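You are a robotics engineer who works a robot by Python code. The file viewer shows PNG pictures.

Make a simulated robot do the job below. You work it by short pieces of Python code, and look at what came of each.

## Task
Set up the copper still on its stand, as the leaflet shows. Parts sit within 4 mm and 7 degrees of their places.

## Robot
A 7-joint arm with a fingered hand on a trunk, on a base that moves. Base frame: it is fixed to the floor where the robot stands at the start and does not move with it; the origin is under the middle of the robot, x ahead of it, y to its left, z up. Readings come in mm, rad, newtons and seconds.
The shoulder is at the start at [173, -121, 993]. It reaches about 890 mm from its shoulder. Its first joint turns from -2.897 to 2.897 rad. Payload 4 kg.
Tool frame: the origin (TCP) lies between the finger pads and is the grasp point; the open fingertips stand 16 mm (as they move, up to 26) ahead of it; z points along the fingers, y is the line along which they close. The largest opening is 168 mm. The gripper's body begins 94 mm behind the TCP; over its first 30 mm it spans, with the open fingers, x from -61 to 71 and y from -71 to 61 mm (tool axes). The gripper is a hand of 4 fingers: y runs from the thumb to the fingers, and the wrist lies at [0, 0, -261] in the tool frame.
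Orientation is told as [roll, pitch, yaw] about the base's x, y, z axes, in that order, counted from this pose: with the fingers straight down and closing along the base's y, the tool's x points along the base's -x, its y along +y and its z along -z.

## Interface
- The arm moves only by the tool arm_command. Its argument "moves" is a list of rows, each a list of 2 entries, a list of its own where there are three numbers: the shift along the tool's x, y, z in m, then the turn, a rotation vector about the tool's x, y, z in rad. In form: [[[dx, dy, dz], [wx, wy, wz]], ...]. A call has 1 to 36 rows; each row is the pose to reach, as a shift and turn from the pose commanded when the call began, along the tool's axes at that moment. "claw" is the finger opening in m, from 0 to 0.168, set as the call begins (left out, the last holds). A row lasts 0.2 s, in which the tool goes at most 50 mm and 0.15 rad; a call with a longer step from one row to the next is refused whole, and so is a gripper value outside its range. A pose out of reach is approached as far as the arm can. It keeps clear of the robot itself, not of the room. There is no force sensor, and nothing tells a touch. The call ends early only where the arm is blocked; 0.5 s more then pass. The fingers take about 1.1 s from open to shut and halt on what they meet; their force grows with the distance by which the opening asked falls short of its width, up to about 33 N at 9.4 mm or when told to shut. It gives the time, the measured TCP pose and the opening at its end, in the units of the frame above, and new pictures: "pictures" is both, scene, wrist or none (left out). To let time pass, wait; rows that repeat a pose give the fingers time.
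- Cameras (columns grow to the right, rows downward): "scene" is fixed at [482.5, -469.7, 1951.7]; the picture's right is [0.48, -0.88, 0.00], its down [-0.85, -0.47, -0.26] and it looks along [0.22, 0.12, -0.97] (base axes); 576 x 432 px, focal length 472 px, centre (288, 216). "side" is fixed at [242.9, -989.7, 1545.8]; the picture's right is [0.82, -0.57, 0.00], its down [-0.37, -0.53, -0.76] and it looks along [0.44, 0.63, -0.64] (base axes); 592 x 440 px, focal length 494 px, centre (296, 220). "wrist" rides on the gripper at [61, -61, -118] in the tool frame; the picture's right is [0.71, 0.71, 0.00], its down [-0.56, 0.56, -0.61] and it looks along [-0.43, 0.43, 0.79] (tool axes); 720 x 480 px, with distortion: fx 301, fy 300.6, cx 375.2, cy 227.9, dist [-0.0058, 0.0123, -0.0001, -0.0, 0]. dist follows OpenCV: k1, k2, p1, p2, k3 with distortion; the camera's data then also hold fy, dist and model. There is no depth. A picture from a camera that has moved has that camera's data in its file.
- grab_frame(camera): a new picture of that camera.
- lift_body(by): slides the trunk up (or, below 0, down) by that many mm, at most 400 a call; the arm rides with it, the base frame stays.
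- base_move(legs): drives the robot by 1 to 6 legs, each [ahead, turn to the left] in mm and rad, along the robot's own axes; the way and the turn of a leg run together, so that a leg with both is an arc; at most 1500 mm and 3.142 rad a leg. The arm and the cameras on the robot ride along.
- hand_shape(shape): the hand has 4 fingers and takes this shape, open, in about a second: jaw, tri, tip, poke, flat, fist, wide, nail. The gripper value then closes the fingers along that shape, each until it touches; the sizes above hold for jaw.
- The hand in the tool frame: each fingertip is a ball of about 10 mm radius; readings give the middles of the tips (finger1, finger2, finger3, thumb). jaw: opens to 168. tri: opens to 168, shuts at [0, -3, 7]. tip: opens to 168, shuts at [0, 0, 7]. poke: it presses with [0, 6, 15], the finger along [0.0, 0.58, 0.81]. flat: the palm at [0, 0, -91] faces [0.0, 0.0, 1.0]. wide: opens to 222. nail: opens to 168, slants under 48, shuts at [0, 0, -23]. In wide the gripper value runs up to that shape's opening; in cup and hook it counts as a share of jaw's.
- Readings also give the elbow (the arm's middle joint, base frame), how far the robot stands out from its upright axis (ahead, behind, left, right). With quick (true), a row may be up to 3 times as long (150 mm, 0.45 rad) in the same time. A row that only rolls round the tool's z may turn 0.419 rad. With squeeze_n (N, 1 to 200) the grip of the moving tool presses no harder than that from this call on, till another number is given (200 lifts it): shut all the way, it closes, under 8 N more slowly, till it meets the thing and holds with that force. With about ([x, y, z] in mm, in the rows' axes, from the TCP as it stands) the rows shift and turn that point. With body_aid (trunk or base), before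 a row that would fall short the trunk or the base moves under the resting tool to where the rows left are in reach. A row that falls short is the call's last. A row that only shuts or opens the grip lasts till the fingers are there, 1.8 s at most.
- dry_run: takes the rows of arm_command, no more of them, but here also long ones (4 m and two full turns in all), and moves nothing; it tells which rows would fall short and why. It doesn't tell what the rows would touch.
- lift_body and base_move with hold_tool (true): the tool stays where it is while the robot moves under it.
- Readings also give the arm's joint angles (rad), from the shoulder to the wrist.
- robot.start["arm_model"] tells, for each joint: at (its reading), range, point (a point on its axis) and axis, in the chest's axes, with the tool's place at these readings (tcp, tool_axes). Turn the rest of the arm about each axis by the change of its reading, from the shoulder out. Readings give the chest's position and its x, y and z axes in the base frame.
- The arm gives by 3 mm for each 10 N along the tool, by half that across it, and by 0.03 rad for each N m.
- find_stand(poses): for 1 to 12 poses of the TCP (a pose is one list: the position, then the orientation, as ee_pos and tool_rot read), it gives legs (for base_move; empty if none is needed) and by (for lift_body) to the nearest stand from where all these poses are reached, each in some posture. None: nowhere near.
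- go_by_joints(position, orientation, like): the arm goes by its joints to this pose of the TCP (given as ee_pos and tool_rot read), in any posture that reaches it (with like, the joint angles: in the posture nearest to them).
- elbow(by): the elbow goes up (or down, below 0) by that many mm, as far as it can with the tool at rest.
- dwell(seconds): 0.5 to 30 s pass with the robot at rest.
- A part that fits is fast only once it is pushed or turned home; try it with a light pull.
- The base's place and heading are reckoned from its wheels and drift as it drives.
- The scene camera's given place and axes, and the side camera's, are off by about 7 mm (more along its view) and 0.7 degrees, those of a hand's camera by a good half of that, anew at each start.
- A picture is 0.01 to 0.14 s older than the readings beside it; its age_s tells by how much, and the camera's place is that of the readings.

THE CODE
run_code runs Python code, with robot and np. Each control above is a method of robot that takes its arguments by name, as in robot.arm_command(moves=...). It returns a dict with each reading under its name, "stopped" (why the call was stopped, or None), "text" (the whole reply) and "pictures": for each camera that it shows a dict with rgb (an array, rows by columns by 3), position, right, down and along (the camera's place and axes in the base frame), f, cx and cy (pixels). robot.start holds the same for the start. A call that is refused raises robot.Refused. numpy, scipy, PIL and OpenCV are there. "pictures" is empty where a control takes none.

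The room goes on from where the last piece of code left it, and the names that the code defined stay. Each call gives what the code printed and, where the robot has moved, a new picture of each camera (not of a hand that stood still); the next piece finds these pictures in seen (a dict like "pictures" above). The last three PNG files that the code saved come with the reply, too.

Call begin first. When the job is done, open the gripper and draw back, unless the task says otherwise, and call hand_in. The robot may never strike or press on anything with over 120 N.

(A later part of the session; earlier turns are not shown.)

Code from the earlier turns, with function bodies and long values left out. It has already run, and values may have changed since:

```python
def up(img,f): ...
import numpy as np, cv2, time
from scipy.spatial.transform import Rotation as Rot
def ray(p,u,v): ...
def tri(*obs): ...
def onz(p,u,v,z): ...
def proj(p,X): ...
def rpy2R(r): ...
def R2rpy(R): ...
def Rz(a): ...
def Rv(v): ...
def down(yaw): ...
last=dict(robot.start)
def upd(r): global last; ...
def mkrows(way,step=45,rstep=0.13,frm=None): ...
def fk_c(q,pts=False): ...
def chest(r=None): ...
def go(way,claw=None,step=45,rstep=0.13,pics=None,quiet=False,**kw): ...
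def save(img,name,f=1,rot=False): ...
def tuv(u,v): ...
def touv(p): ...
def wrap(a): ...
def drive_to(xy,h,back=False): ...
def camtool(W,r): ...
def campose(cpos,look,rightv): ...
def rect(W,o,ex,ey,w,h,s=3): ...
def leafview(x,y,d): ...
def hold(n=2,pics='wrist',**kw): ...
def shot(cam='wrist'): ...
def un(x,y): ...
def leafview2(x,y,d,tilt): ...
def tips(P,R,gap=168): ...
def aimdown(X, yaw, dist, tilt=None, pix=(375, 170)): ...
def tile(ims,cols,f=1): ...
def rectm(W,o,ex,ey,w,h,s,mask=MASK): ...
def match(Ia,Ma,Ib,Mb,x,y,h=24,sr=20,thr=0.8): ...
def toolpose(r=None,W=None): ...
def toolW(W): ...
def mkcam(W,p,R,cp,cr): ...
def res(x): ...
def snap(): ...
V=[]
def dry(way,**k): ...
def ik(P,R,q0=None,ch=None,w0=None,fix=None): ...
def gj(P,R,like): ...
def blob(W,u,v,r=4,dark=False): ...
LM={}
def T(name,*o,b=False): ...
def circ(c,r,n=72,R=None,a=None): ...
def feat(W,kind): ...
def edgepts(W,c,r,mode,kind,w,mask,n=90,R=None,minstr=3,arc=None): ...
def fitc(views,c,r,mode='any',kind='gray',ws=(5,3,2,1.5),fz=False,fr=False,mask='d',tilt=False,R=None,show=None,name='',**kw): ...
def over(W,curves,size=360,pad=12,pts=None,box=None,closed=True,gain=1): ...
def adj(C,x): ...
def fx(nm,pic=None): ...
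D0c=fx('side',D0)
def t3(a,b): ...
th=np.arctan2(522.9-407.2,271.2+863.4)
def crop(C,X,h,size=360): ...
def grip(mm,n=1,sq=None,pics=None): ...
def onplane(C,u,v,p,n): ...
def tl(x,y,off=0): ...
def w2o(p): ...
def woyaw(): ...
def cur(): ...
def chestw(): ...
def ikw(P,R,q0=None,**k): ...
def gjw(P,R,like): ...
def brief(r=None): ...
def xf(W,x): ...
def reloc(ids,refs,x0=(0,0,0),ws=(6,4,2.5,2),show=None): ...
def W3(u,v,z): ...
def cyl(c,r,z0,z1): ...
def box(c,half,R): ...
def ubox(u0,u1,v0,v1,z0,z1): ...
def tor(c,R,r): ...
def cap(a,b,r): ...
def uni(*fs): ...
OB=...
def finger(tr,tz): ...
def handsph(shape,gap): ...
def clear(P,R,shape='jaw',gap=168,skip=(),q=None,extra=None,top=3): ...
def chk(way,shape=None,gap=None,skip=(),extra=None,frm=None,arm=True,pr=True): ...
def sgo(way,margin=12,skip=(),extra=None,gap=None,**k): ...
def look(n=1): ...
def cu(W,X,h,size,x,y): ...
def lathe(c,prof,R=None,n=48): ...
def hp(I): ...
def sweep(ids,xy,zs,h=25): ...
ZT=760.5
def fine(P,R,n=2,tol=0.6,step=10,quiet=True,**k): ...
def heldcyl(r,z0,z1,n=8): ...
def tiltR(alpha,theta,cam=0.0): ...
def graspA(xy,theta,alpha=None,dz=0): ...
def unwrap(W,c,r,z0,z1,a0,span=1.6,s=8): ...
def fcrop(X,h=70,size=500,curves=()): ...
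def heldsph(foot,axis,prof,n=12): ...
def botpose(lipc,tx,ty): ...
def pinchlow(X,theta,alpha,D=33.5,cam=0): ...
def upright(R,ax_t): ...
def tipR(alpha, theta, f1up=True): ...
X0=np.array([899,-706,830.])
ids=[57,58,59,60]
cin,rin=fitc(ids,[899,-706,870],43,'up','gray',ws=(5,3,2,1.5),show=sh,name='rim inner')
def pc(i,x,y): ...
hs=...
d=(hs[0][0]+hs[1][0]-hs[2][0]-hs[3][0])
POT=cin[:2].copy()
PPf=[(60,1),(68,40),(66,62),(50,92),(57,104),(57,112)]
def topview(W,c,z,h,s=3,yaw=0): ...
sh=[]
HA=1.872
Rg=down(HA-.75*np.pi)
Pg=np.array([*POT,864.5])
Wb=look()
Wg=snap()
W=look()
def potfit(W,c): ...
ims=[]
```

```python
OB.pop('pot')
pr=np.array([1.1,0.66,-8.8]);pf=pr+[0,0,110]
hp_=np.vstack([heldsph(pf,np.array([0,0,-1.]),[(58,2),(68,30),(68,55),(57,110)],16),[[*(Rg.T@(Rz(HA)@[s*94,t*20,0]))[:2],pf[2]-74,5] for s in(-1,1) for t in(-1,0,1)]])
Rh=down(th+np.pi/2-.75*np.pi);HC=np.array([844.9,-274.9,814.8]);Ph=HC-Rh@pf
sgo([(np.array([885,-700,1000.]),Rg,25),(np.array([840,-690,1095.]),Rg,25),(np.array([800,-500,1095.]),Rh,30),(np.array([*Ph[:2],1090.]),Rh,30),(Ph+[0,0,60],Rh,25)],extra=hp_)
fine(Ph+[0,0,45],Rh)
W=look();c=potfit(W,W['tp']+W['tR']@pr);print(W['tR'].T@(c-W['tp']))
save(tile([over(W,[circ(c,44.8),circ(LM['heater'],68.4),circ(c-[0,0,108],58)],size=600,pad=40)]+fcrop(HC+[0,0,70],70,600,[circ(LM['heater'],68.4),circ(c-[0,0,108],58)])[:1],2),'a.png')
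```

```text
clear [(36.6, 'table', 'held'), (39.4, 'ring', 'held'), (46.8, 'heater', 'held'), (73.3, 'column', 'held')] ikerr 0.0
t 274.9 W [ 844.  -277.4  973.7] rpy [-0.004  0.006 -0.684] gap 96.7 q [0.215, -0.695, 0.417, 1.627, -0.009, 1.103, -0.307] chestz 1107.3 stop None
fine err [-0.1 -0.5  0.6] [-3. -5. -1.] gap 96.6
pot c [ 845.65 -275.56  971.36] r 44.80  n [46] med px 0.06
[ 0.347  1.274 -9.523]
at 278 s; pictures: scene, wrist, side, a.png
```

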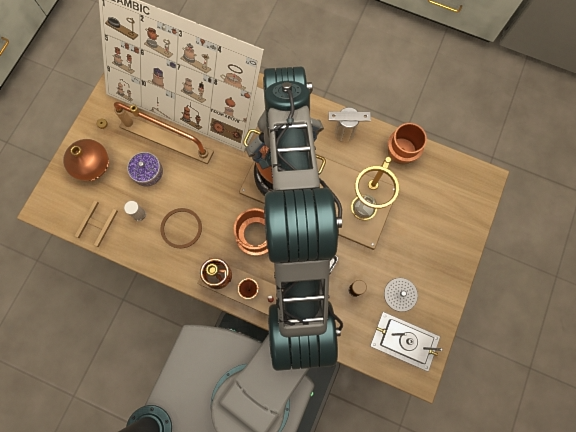

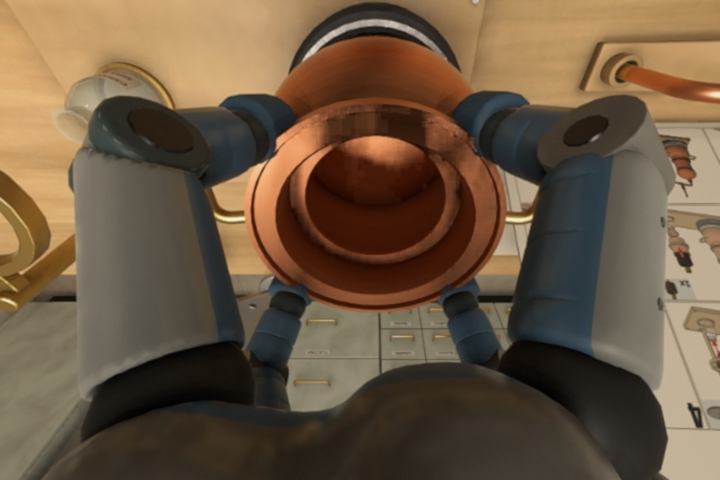

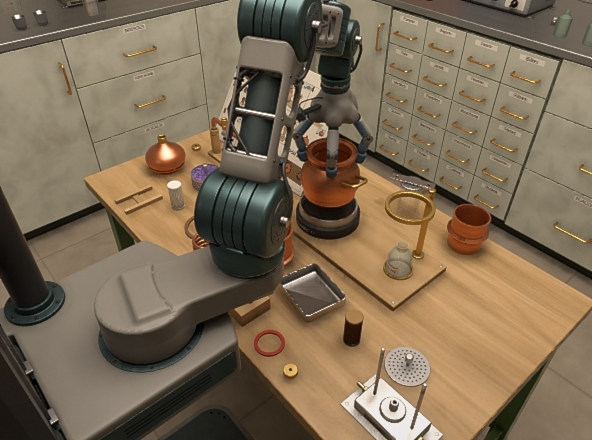

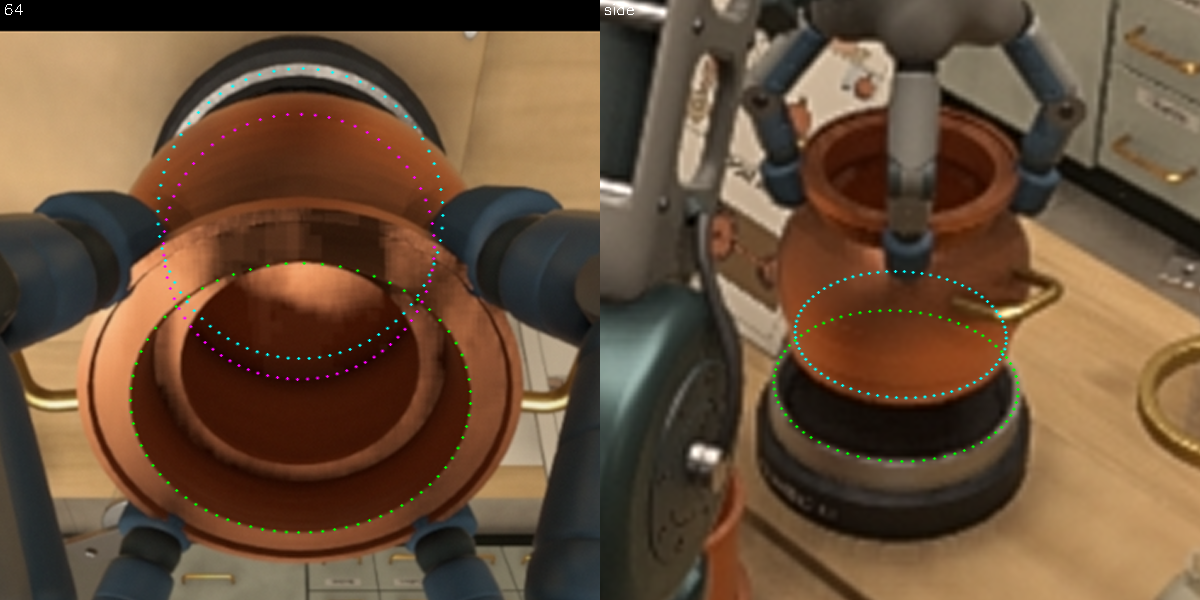

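```python
pr=np.array([0.5,1.1,-9.3]);pf=pr+[0,0,110];Ph=HC-Rh@pf
go([(Ph+[0,0,18],Rh,8)]);fine(Ph+[0,0,16],Rh,2)
go([(Ph+[0,0,4],Rh,4),(Ph+[0,0,-0.5],Rh,2)]);print(last['fingertips'])
W=look();c=potfit(W,W['tp']+W['tR']@pr);print(W['tR'].T@(c-W['tp']))
grip(115,2);grip(140,1)
W=snap();c=potfit(W,c)
OB['pot']=uni(cyl(c,68,815,885),cyl(c,57.5,815,928),box([*c[:2],888.5],[97,25,5],Rz(th+np.pi/2)))
sgo([(Ph+[0,0,50],Rh,12),(Ph+[-40,-20,110],Rh,25)],margin=5)
grip(168);W=look();c=potfit(W,c)
save(tile([over(W,[circ(c,44.8),circ(LM['heater'],68.4)],size=600,pad=40)]+fcrop(HC+[0,0,70],70,600,[circ(LM['heater'],68.4),circ(c,44.8)])[:1],2),'a.png')
```

```text
t 279.1 W [ 843.4 -276.4  933.8] rpy [-0.002  0.005 -0.685] gap 96.6 q [0.22, -0.703, 0.48, 1.681, -0.007, 0.986, -0.305] chestz 1107.3 stop None
fine err [-1.2  0.5 -0.7] [-3. -3. -1.] gap 96.6
t 282.8 W [ 844.  -276.4  916.2] rpy [-0.001 -0.    -0.684] gap 95.7 q [0.222, -0.709, 0.51, 1.702, -0.002, 0.93, -0.309] chestz 1107.3 stop None
[[58.9, 0.3, 5.9], [-0.2, 58.9, 5.7], [-57.2, -1.0, 5.8], [0.6, -55.9, 6.4]]
pot c [ 844.24 -275.55  927.03] r 44.80  n [46] med px 0.07
[  0.705   0.957 -10.605]
pot c [ 844.03 -275.86  926.13] r 44.80  n [46] med px 0.05
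clear [(10.4, 'pot', 'tip1'), (76.2, 'leaflet', 'tip2'), (78.2, 'heater', 'tip3'), (95.6, 'column', 'tip1')] ikerr 0.0
t 287.6 W [ 804.7 -296.2 1025.4] rpy [-0.002  0.004 -0.684] gap 138.0 q [0.264, -0.777, 0.216, 1.721, -0.007, 1.208, -0.276] chestz 1106.8 stop None
pot c [ 845.36 -275.25  925.67] r 44.80  n [46] med px 0.04
at 289 s; pictures: scene, wrist, side, a.png
```

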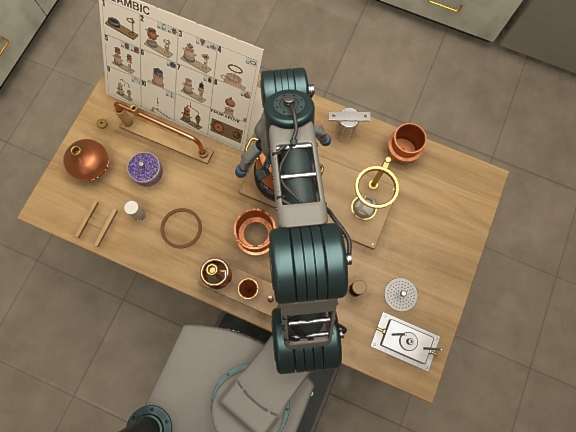

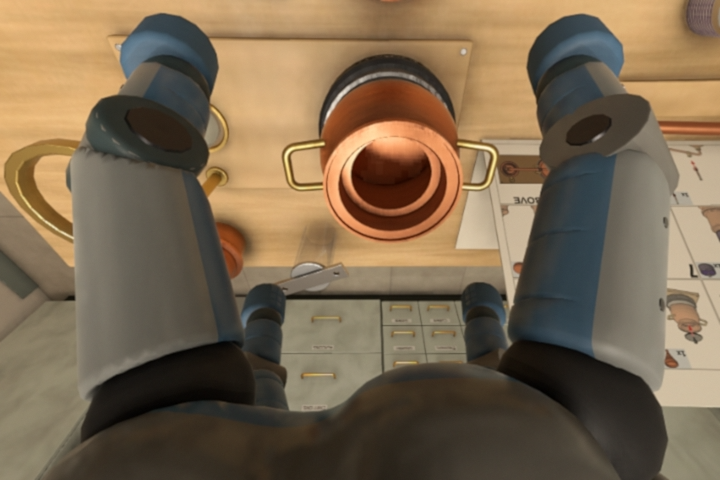

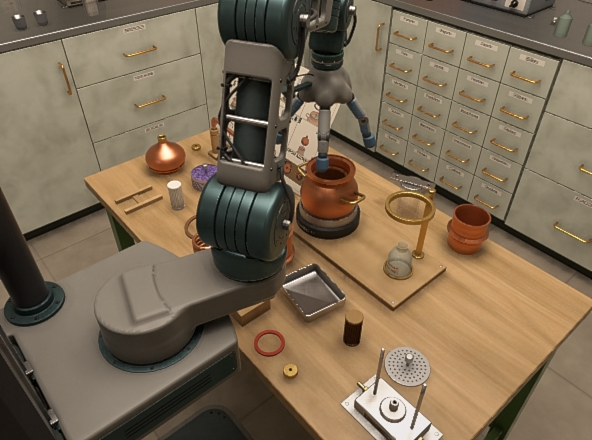

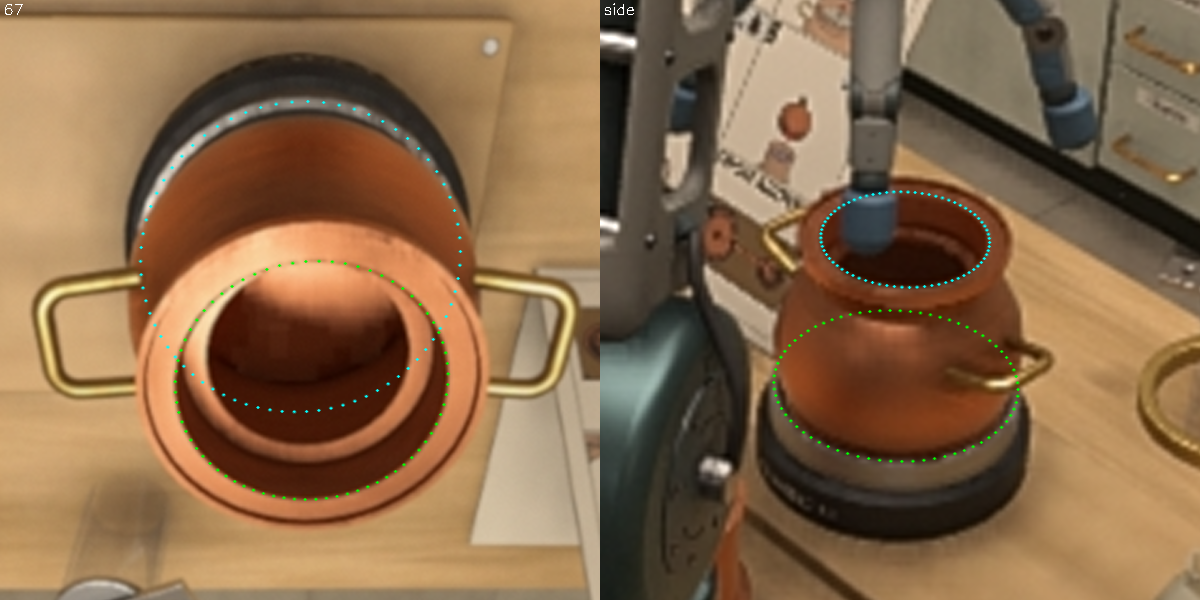

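```python
POTC=np.array([844.7,-275.4,925.7])
n0=len(V)
sgo([(W3(280,-780,1060),down(-1.2)),(W3(250,-930,960),down(-1.9))]);look()
sgo([(W3(270,-980,900),down(-3.6))]);look()
sgo([(W3(250,-975,880),down(-4.3))]);look()
X0=np.array([716,-684,775.]);print(n0)
save(tile([crop(V[i],X0,70,500) for i in range(n0,n0+3)]+[crop(V[i],X0,40,500) for i in (59,13)]+[crop(D0c,X0,28,500)],3),'a.png')
```

```text
clear [(35.6, 'ring', 'tip1'), (82.7, 'pot', 'tip2'), (90.7, 'press', 'tip4'), (111.5, 'jar1', 'tip4')] ikerr 0.0
t 291.4 W [ 749.1 -627.7  960.2] rpy [-0.004 -0.001 -1.901] gap 167.2 q [0.768, -0.522, 0.017, 2.217, 0.0, 0.913, 0.176] chestz 1106.9 stop None
clear [(23.7, 'ring', 'tip1'), (46.3, 'press', 'tip3'), (64.8, 'jar1', 'tip3'), (92.4, 'bottle', 'tip4')] ikerr 0.0
t 295.0 W [ 776.3 -677.   901. ] rpy [0.    0.004 2.677] gap 167.2 q [0.586, -0.112, 0.251, 2.166, 0.002, 0.721, 1.653] chestz 1107.4 stop None
clear [(41.3, 'jar1', 'tip3'), (45.8, 'press', 'tip2'), (56.1, 'ring', 'dist4'), (82.7, 'sieve', 'tip2')] ikerr 0.0
t 297.0 W [ 755.4 -675.1  880.7] rpy [-0.003  0.001  1.979] gap 167.2 q [0.483, 0.07, 0.251, 2.269, -0.002, 0.62, 2.272] chestz 1107.4 stop None
68
at 297 s; pictures: scene, wrist, side, a.png
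```

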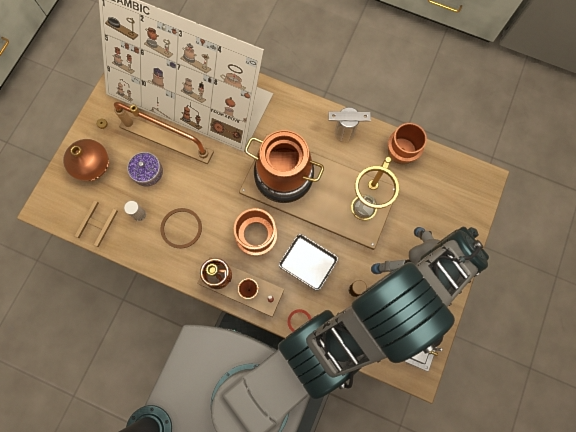

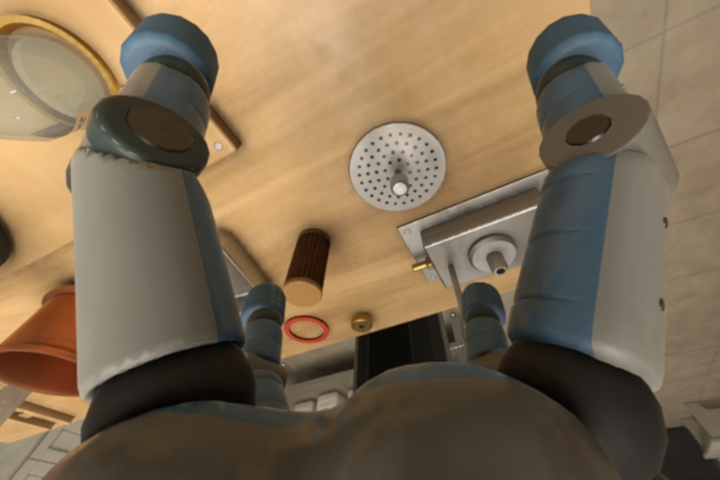

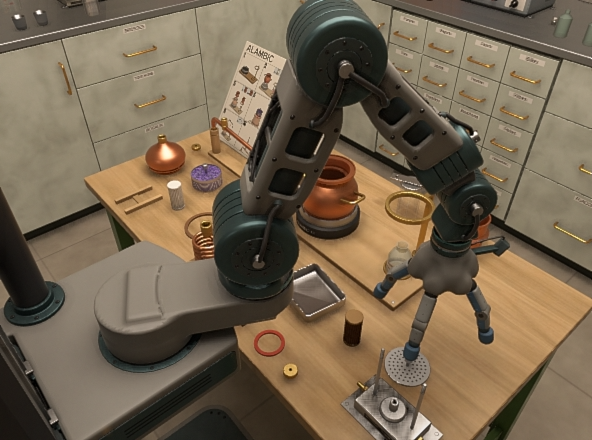

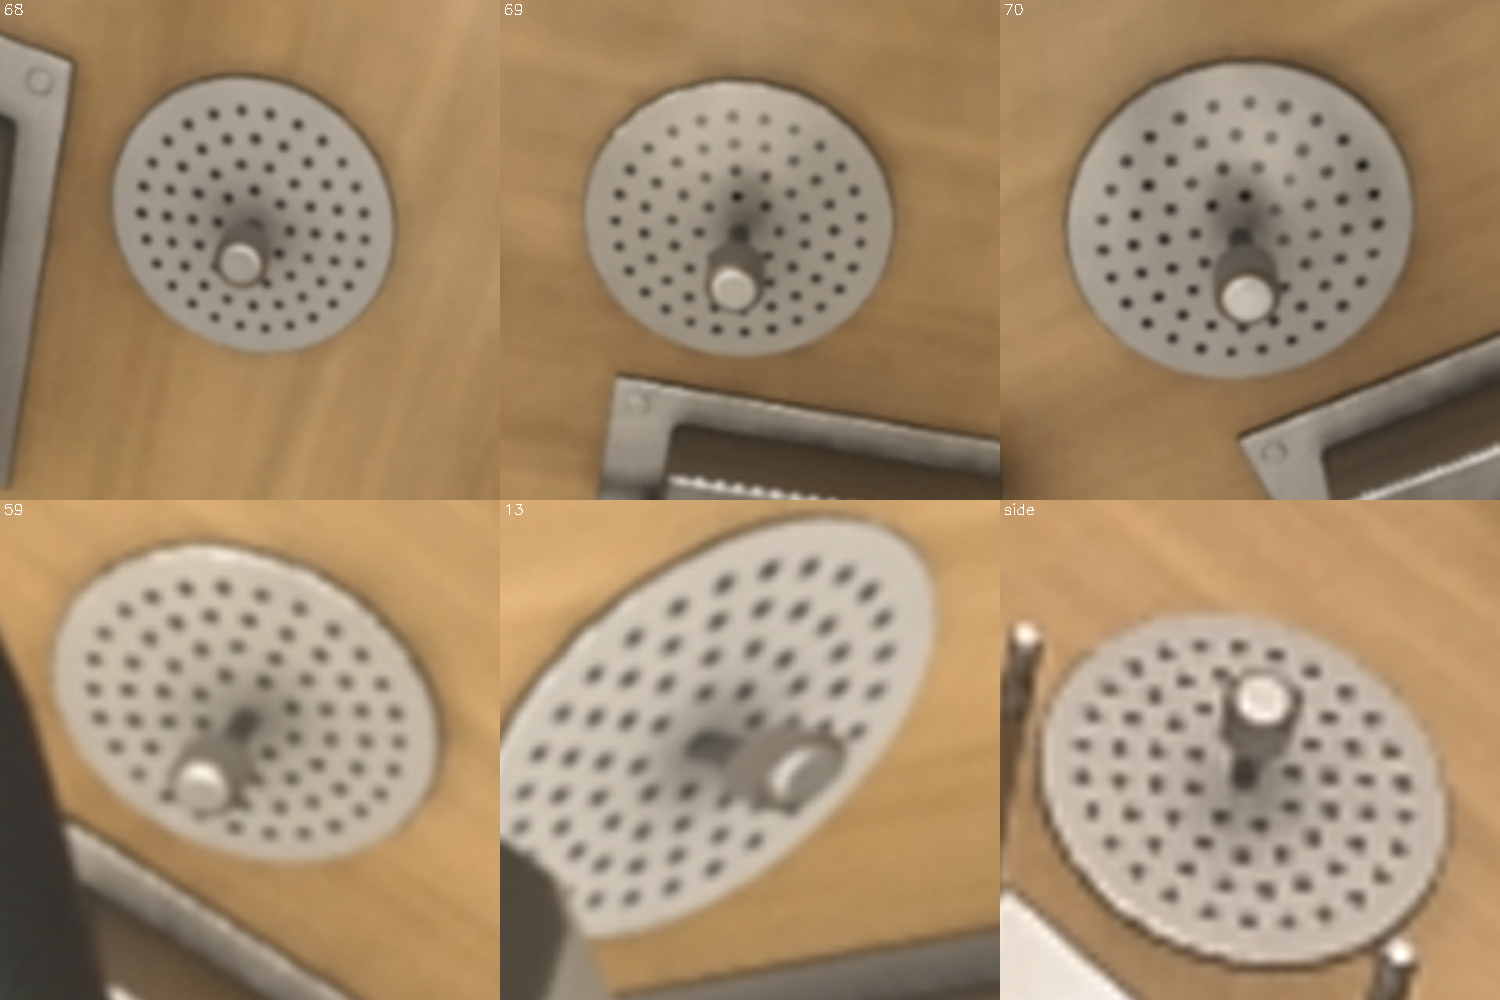

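```python
ids=[68,69,70]
cd,rd=fitc(ids+[59],[715,-684,763],42,'up','rb',ws=(4,2,1.5),name='disc')
kt,e=tri(*[(V[i],*cu(V[i],X0,h,500,*p)) for i,h,p in ((68,70,(240,264)),(69,70,(233,290)),(70,70,(247,299)),(59,40,(201,289)))]);print(kt,e)
KP=[(rd,0),(3,0),(8,12),(8,kt[2]-cd[2]-2),(5.5,kt[2]-cd[2])]
save(tile([over(V[i],lathe(cd,KP[1:],n=24),size=400,pad=8) for i in (68,69,70,59,13)]+[over(D0c,lathe(cd,KP[1:],n=24),size=400,pad=4)],3),'a.png')
```

```text
disc c [ 714.5  -681.35  762.67] r 42.29  n [90, 90, 89, 68] med px 0.25
[ 714.398 -680.737  793.013] [0.4, 0.2, 0.6, 0.9]
at 297 s; pictures: a.png
```

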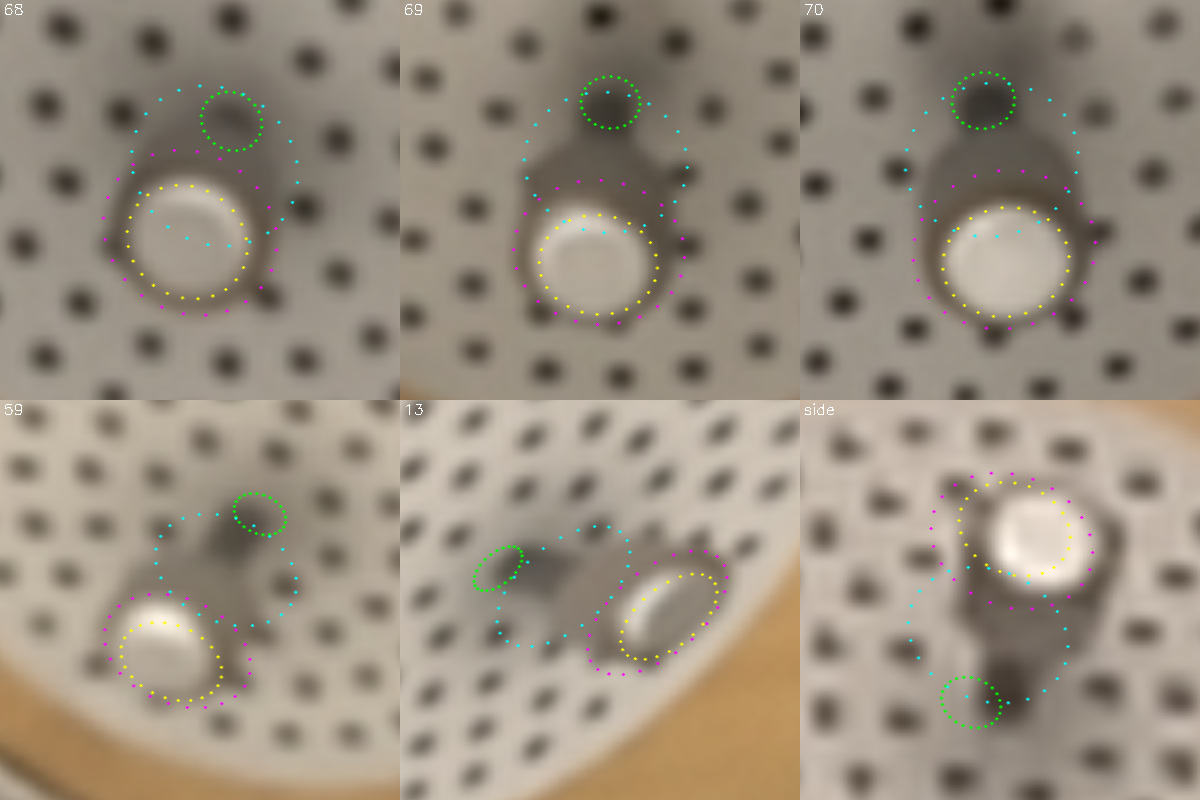

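```python
SV=np.array([714.5,-681.1]);OB['sieve']=uni(cyl(SV,42.3,ZT,763.5),cyl(SV,7.5,ZT,793))
grip(40,1)
Rg=down(-3.87);Pg=np.array([*SV,786.3+7])
sgo([(Pg+[15,0,70],Rg,20),(Pg+[0,0,30],Rg,15)],margin=5);fine(Pg+[0,0,30],Rg)
sgo([(Pg,Rg,8)],margin=5);fine(Pg,Rg,3)
Wb=look()
def discfit(W,c,**k): return fitc([W],c,42.3,'up','rb',ws=(4,2,1.5),fr=True,mask=None,name='disc',**k)[0]
save(over(Wb,lathe(cd,[(42.3,0),(7.5,28),(5.5,30)]),size=600,pad=30),'a.png')
```

```text
clear [(22.2, 'sieve', 'tip1'), (29.7, 'press', 'tip2'), (43.9, 'jar1', 'dist3'), (46.3, 'table', 'tip1')] ikerr 0.0
t 301.8 W [ 714.7 -680.7  823.2] rpy [ 0.    -0.002  2.411] gap 37.8 q [0.625, -0.072, 0.368, 2.412, 0.0, 0.363, 1.841] chestz 1106.6 stop None
fine err [ 0.2  0.4 -0.1] [ 1.  1. -2.] gap 37.8
clear [(11.3, 'sieve', 'tip1'), (16.3, 'table', 'tip1'), (16.6, 'press', 'dist2'), (32.1, 'jar1', 'prox3')] ikerr 0.0
t 302.9 W [ 714.8 -680.5  792.8] rpy [ 0.    -0.002  2.412] gap 37.8 q [0.621, -0.065, 0.49, 2.396, 0.0, 0.257, 1.836] chestz 1106.6 stop None
fine err [-2.4 -1.2 -0.3] [-0.  1. -4.] gap 37.8
at 305 s; pictures: scene, wrist, side, a.png
```

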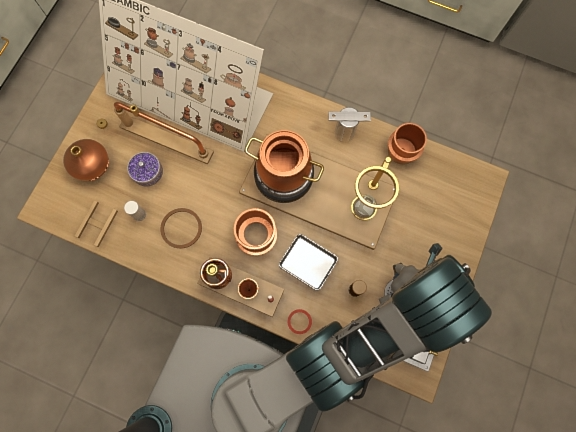

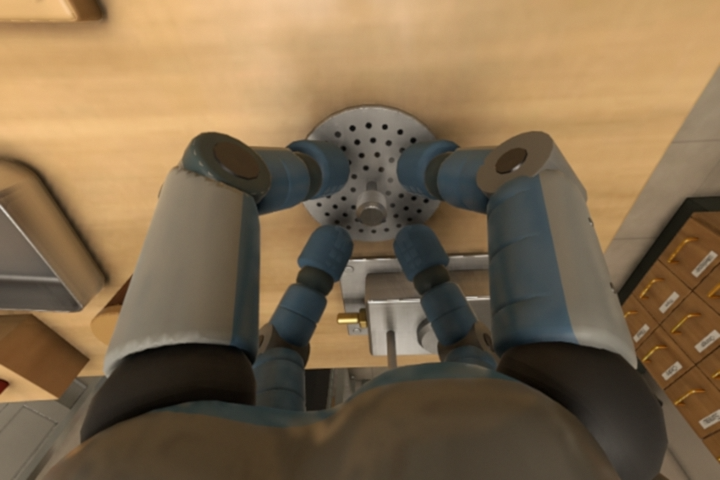

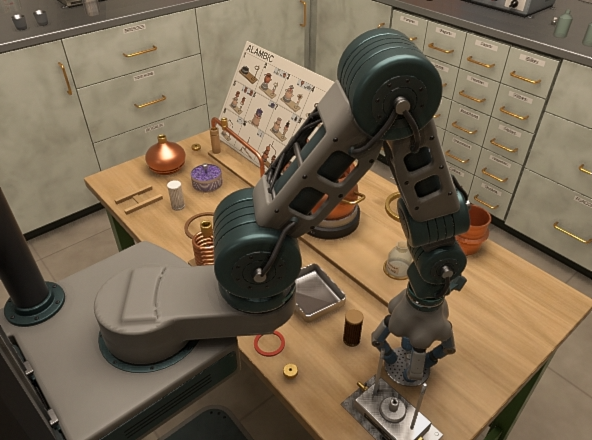

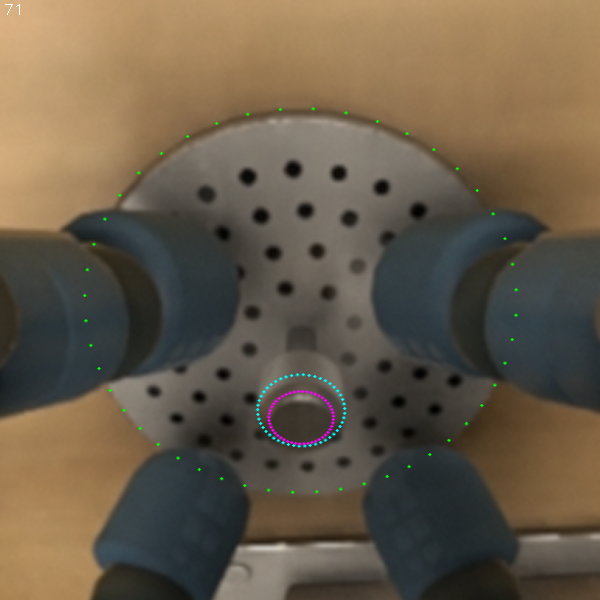

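```python
def fine(P,R,n=3,tol=0.8,rtol=0.007,gain=0.7,**k):
    for i in range(n):
        p,Rc=cur();e=np.array(P)-p;er=Rot.from_matrix(R@Rc.T).as_rotvec()
        if np.linalg.norm(e)<tol and np.linalg.norm(er)<rtol: break
        g=1.0 if np.linalg.norm(e)>4 else gain
        gr=gain if np.linalg.norm(er)>rtol else 0.0
        if np.linalg.norm(er)>0.03: gr=1.0
        w=(p+e*g,Rv(er*gr)@Rc)
        r=go([w,w],step=10,quiet=True,**k)
        if r['stopped']: break
    p,Rc=cur();print('fine err',(p-P).round(1),(Rot.from_matrix(Rc@R.T).as_rotvec()*1000).round(0),'gap',last['finger_gap'],'n',i)
fine(Pg,Rg)
grip(0,3,sq=8);print(last['finger_gap'],last['fingertips']);Wg=snap()
OB.pop('sieve')
go([(Pg+[0,0,25],Rg,6)]);W=look();print(last['finger_gap'],last['fingertips'])
cds=cd+[0,0,.5]
save(tile([over(Wg,lathe(cds,[(42,0),(5.5,30)]),size=600,pad=30),over(W,lathe(cds+W['tp']-Wg['tp'],[(42,0),(5.5,30)]),size=600,pad=30)],2),'a.png')
```

```text
fine err [ 0.5  0.1 -1.3] [ 0.  1. -4.] gap 37.8 n 2
6.3 [[13.0, 0.2, 6.6], [0.5, 16.1, 6.5], [-15.5, 0.6, 7.5], [0.0, -13.4, 6.3]]
t 310.1 W [ 714.8 -681.1  819.2] rpy [ 0.008 -0.001  2.42 ] gap 6.3 q [0.613, -0.061, 0.386, 2.407, 0.007, 0.351, 1.831] chestz 1106.6 stop None
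6.3 [[13.0, 0.2, 6.6], [0.5, 16.1, 6.5], [-15.5, 0.6, 7.5], [0.0, -13.4, 6.3]]
at 310 s; pictures: scene, wrist, side, a.png
```

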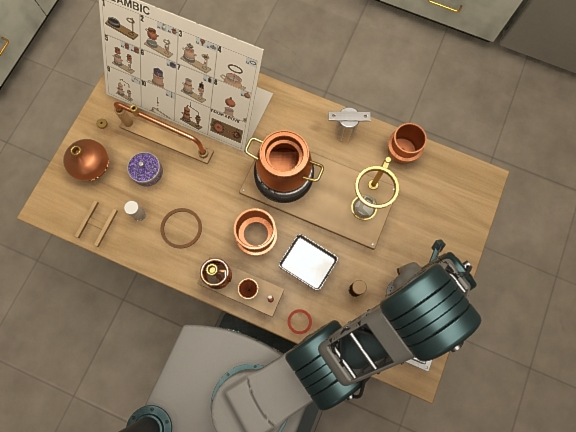

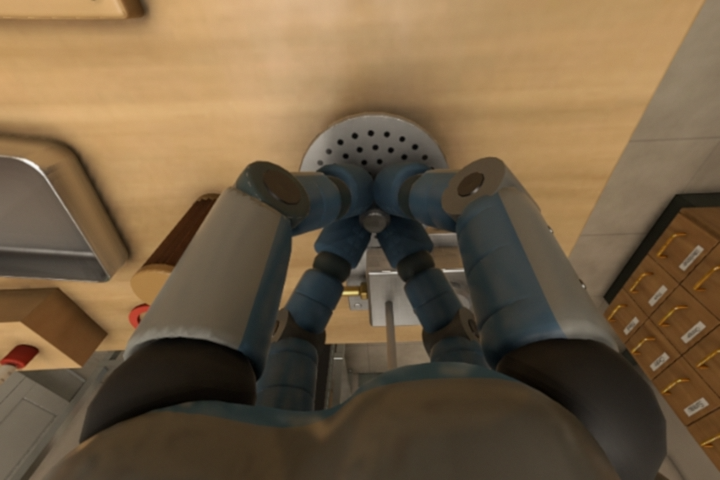

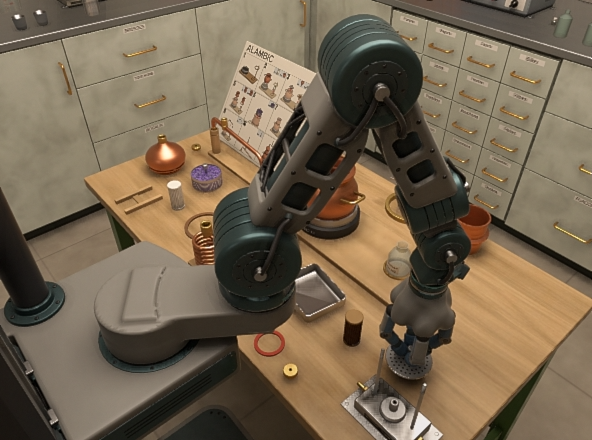

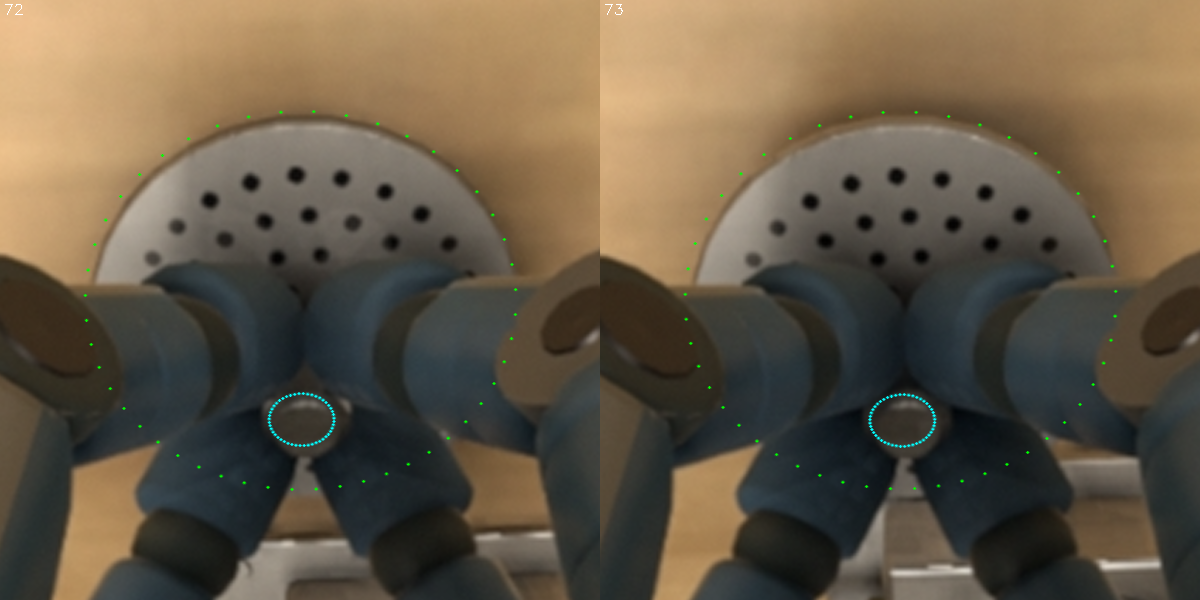

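```python
def intool(W,X): return W['tR'].T@(np.array(X)-W['tp'])
def fromtool(W,x): return W['tp']+W['tR']@np.array(x)
c=discfit(W,cds+W['tp']-Wg['tp'],fz=True,arc=('near',1.05));sd_=intool(W,c);print(sd_)
hs_=heldsph(sd_,np.array([0,0,-1.]),[(42.3,0)],20)
Rh=down(-3.0)
Ph=POTC-Rh@sd_
sgo([(Pg+[25,0,130],Rg,20),(np.array([750,-620,1010.]),Rg,35),(np.array([770,-400,1030.]),Rh,40),(np.array([*Ph[:2],1020.]),Rh,30),(Ph+[0,0,22],Rh,20)],extra=hs_)
fine(Ph+[0,0,20],Rh)
W=look()
c=discfit(W,fromtool(W,sd_),fz=True,arc=('near',1.05));print(intool(W,c))
save(over(W,[circ(c,42.3),circ(POTC,44.8),circ(POTC+[0,0,2.5],57)],size=800,pad=20),'a.png')
```

```text
disc c [ 711.82 -681.82  789.65] r 42.30  n [29] med px 0.39
[-1.657  2.253 29.339]
clear [(11.7, 'press', 'held'), (17.7, 'pot', 'held'), (34.9, 'table', 'held'), (42.6, 'ring', 'held')] ikerr 0.0
Traceback (most recent call last):
  File "code77", line 8, in <module>
    sgo([(Pg+[25,0,130],Rg,20),(np.array([750,-620,1010.]),Rg,35),(np.array([770,-400,1030.]),Rh,40),(np.array([*Ph[:2],1020.]),Rh,30),(Ph+[0,0,22],Rh,20)],extra=hs_)
    ~~~^^^^^^^^^^^^^^^^^^^^^^^^^^^^^^^^^^^^^^^^^^^^^^^^^^^^^^^^^^^^^^^^^^^^^^^^^^^^^^^^^^^^^^^^^^^^^^^^^^^^^^^^^^^^^^^^^^^^^^^^^^^^^^^^^^^^^^^^^^^^^^^^^^^^^^^^^^^^^^^
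  File "code34", line 83, in sgo
    assert d>=margin,'too close'
           ^^^^^^^^^
AssertionError: too close
at 310 s; pictures: none, as the robot has not moved
```

```python
sd_=np.array([-1.4,1.7,29.3]);Ph=POTC-Rh@sd_
sgo([(Pg+[25,0,130],Rg,20),(np.array([750,-620,1010.]),Rg,35),(np.array([770,-400,1030.]),Rh,40),(np.array([*Ph[:2],1020.]),Rh,30),(Ph+[0,0,22],Rh,20)],extra=hs_,margin=10)
fine(Ph+[0,0,18],Rh)
W=look();print(last['fingertips'])
c=fromtool(W,sd_)
save(over(W,[circ(c,42.0),circ(POTC,44.8),circ(POTC+[0,0,2.5],57)],size=800,pad=20),'a.png')
```

```text
clear [(11.7, 'press', 'held'), (17.7, 'pot', 'held'), (34.9, 'table', 'held'), (42.6, 'ring', 'held')] ikerr 0.0
t 315.9 W [ 845.1 -273.8  978.1] rpy [ 0.004  0.002 -3.001] gap 6.9 q [-0.079, -0.311, 0.332, 1.738, 0.012, 1.07, 1.901] chestz 1107.3 stop None
fine err [ 0.1 -1.3 -0.2] [-5. -2. -2.] gap 7.1 n 2
[[13.0, 0.2, 6.6], [0.5, 16.1, 6.5], [-14.8, 0.8, 5.6], [0.0, -13.4, 6.3]]
at 320 s; pictures: scene, wrist, side, a.png
```

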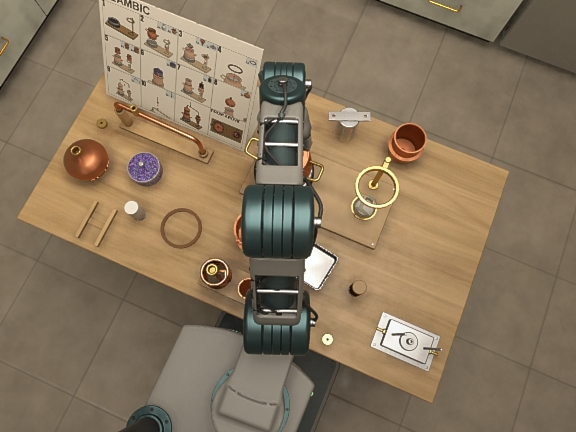

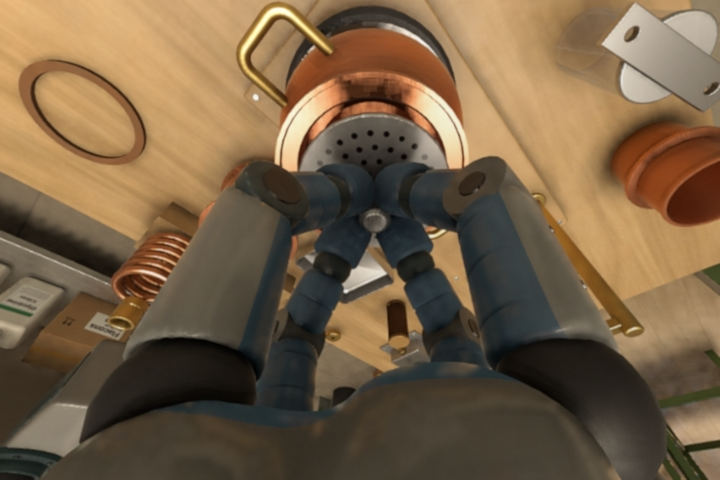

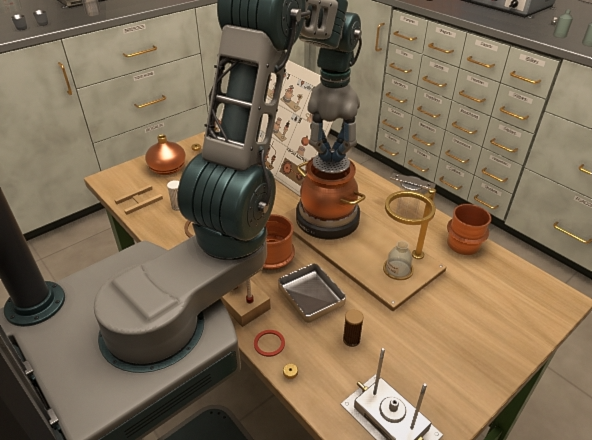

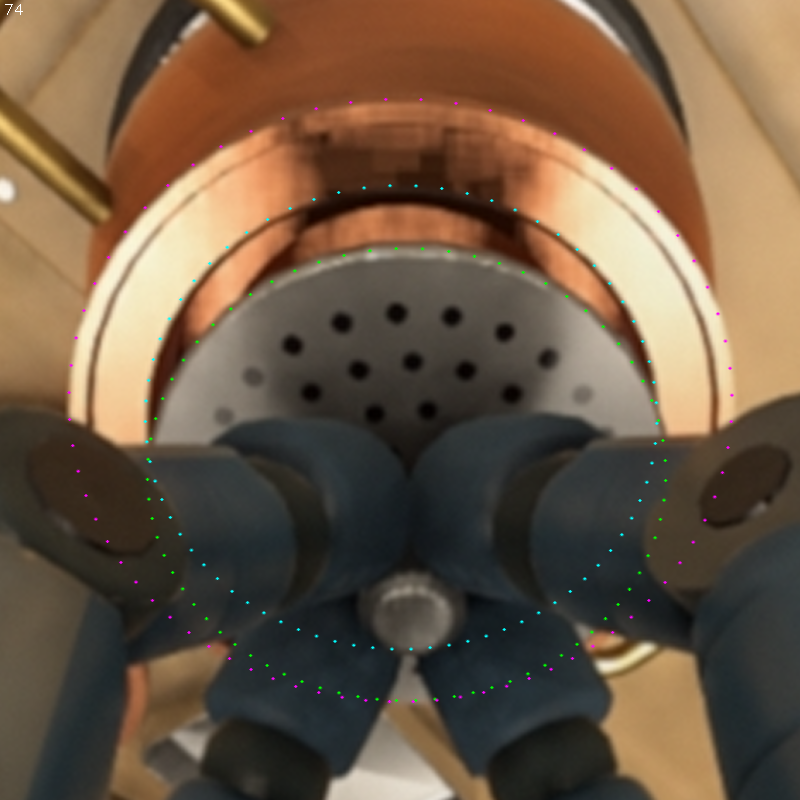

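```python
go([(Ph+[0,0,7],Rh,5)]);fine(Ph+[0,0,7],Rh,2,tol=1.0)
go([(Ph+[0,0,-8],Rh,4)]);W1=look();print(last['fingertips'])
go([(Ph+[0,0,-18.8],Rh,3)]);W2=look();print(last['fingertips'])
save(tile([over(w,[circ(fromtool(w,sd_),42.0),circ(POTC,44.8)],size=600,pad=30) for w in (W1,W2)],2),'a.png')
```

```text
t 320.7 W [ 845.3 -272.7  964.1] rpy [ 0.    -0.002 -3.004] gap 7.2 q [-0.075, -0.305, 0.36, 1.756, -0.005, 1.026, 1.909] chestz 1107.3 stop None
fine err [-0.8  0.2 -0.3] [ 1.  1. -2.] gap 7.2 n 1
t 323.9 W [ 845.5 -273.4  946.2] rpy [-0.005  0.006 -2.994] gap 7.2 q [-0.073, -0.309, 0.379, 1.789, -0.005, 0.967, 1.901] chestz 1107.3 stop None
[[13.0, 0.2, 6.6], [0.5, 16.1, 6.5], [-14.8, 0.8, 5.6], [0.0, -13.4, 6.3]]
t 326.0 W [ 846.4 -272.8  936.6] rpy [-0.002 -0.002 -3.003] gap 7.2 q [-0.077, -0.305, 0.403, 1.789, -0.005, 0.951, 1.908] chestz 1107.3 stop None
[[13.0, 0.2, 6.6], [0.5, 16.1, 6.5], [-14.8, 0.8, 5.6], [0.0, -13.4, 6.3]]
at 327 s; pictures: scene, wrist, side, a.png
```

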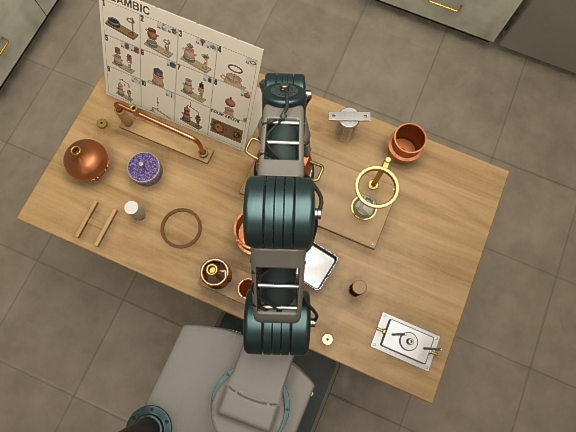

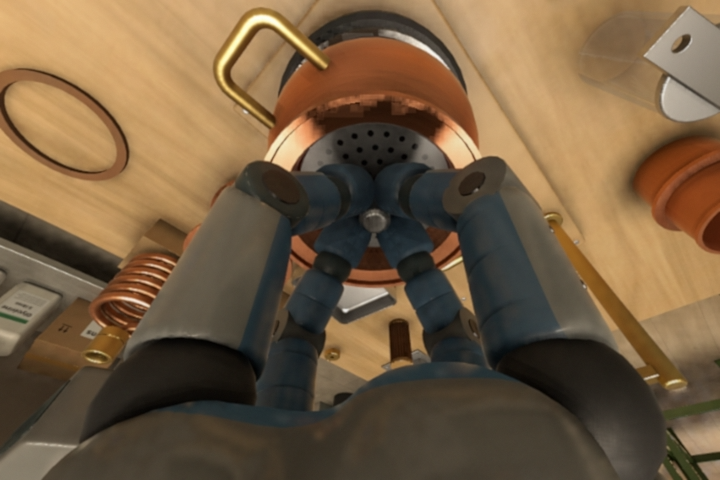

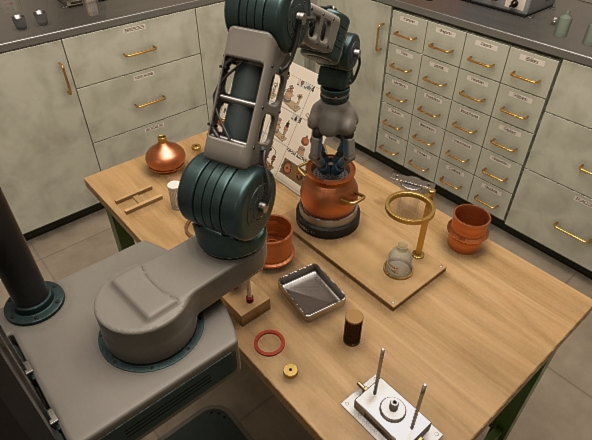

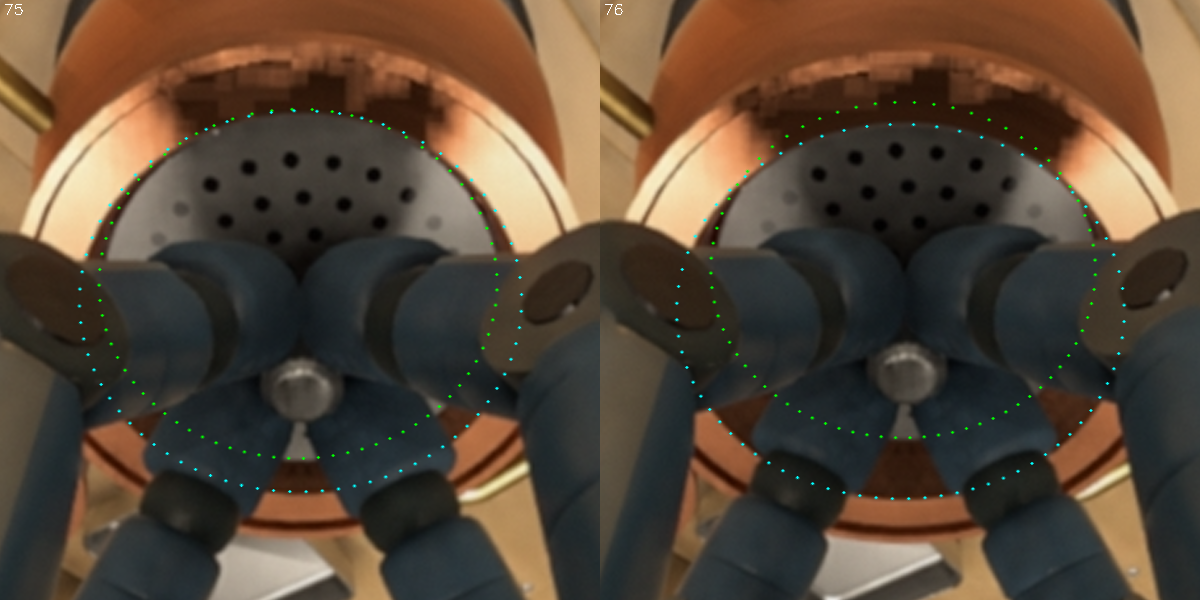

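```python
grip(32,2)
P,R=cur();go([(P+[0,0,35],R,8),(P+[0,0,80],R,20)])
grip(168);W=look()
ck,_=fitc([W],[*POTC[:2],936],5.5,'dn','gray',ws=(3,2,1.5),mask=None,name='knob',fz=True)
cdd,_=fitc([W],[*POTC[:2],906.5],42,'dn','b',ws=(3,2,1.5),mask=None,name='disc',fz=True,arc=('far',1.5))
c=potfit(W,POTC)
save(over(W,[circ(cdd,42.0),circ(c,44.8)],size=700,pad=30),'a.png')
OB['pot']=uni(cyl(POTC,68,815,885),cyl(POTC,57.5,815,929),cyl(POTC,8,815,937),box([*POTC[:2],888.5],[97,25,5],Rz(th+np.pi/2)))
```

```text
t 330.2 W [ 846.8 -273.1 1016.1] rpy [-0.002 -0.    -3.003] gap 31.7 q [-0.094, -0.279, 0.291, 1.655, -0.007, 1.194, 1.902] chestz 1107.3 stop None
knob c [ 845.59 -275.62  936.  ] r 5.55  n [90] med px 0.07
disc c [ 845.39 -276.06  906.5 ] r 41.69  n [41] med px 0.05
pot c [ 844.56 -276.02  925.92] r 44.80  n [46] med px 0.04
at 332 s; pictures: scene, wrist, side, a.png
```

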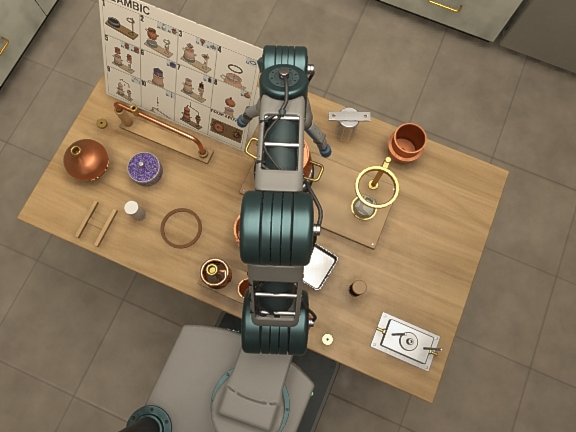

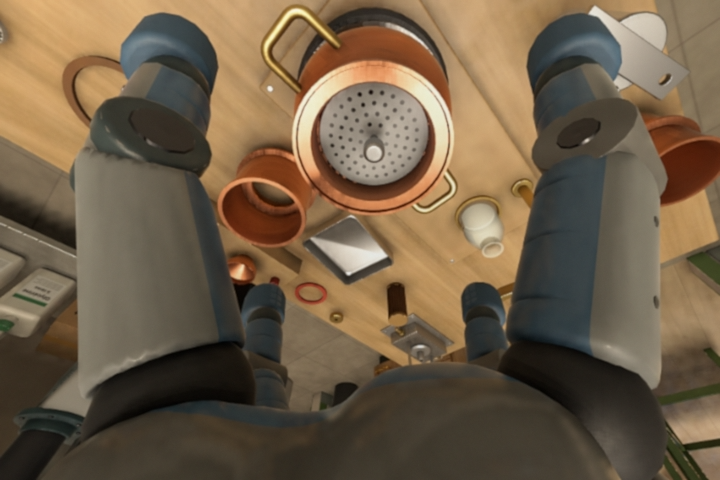

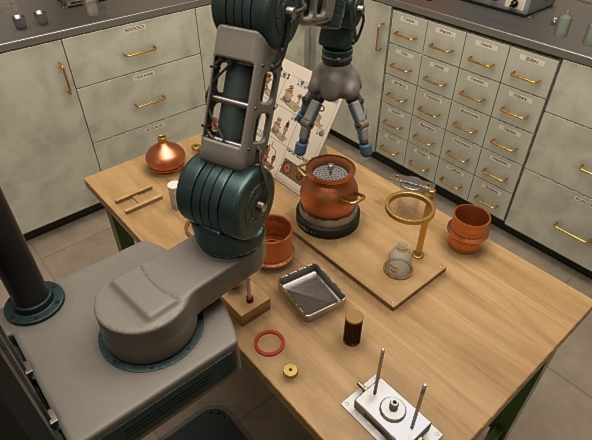

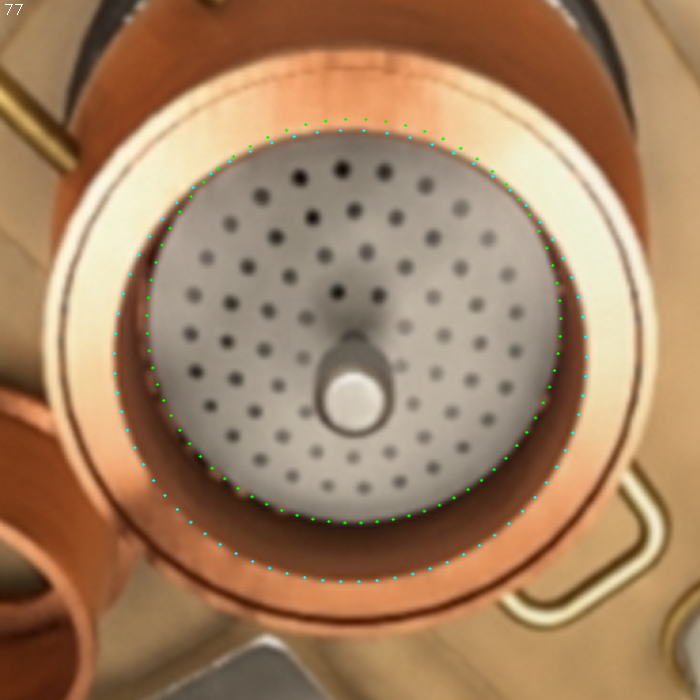

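```python
sh=[]
RC=np.array([867.2,-499.6])
fitc([32,33,46,45,41,51,16],[*RC,941],50,'up','b',ws=(4,2,1.5),mask=None,name='outer bottom',arc=('near',0.9),show=sh)
fitc([32,33,46,16,57,18],[*RC,951],41.5,'any',ws=(2,1.5,1.5),name='inner top',arc=('near',1.2))
fitc([32,33,46,16,57,18],[*RC,951],50,'any',ws=(2,1.5,1.5),name='outer top',arc=('far',1.2))
save(tile([over(V[i],[circ([*RC,z],r) for z in (941,951) for r in (41.5,50)],size=500) for i in (33,46,57)],3),'a.png')
```

```text
outer bottom c [ 869.65 -501.61  942.25] r 50.51  n [25, 17, 2, 8, 3, 3, 24] med px 0.27
inner top c [ 866.95 -499.23  954.07] r 42.56  n [34, 33, 32, 34, 33, 30] med px 0.21
outer top c [ 867.06 -499.93  951.79] r 49.95  n [0, 4, 22, 27, 34, 9] med px 0.30
at 332 s; pictures: a.png
```

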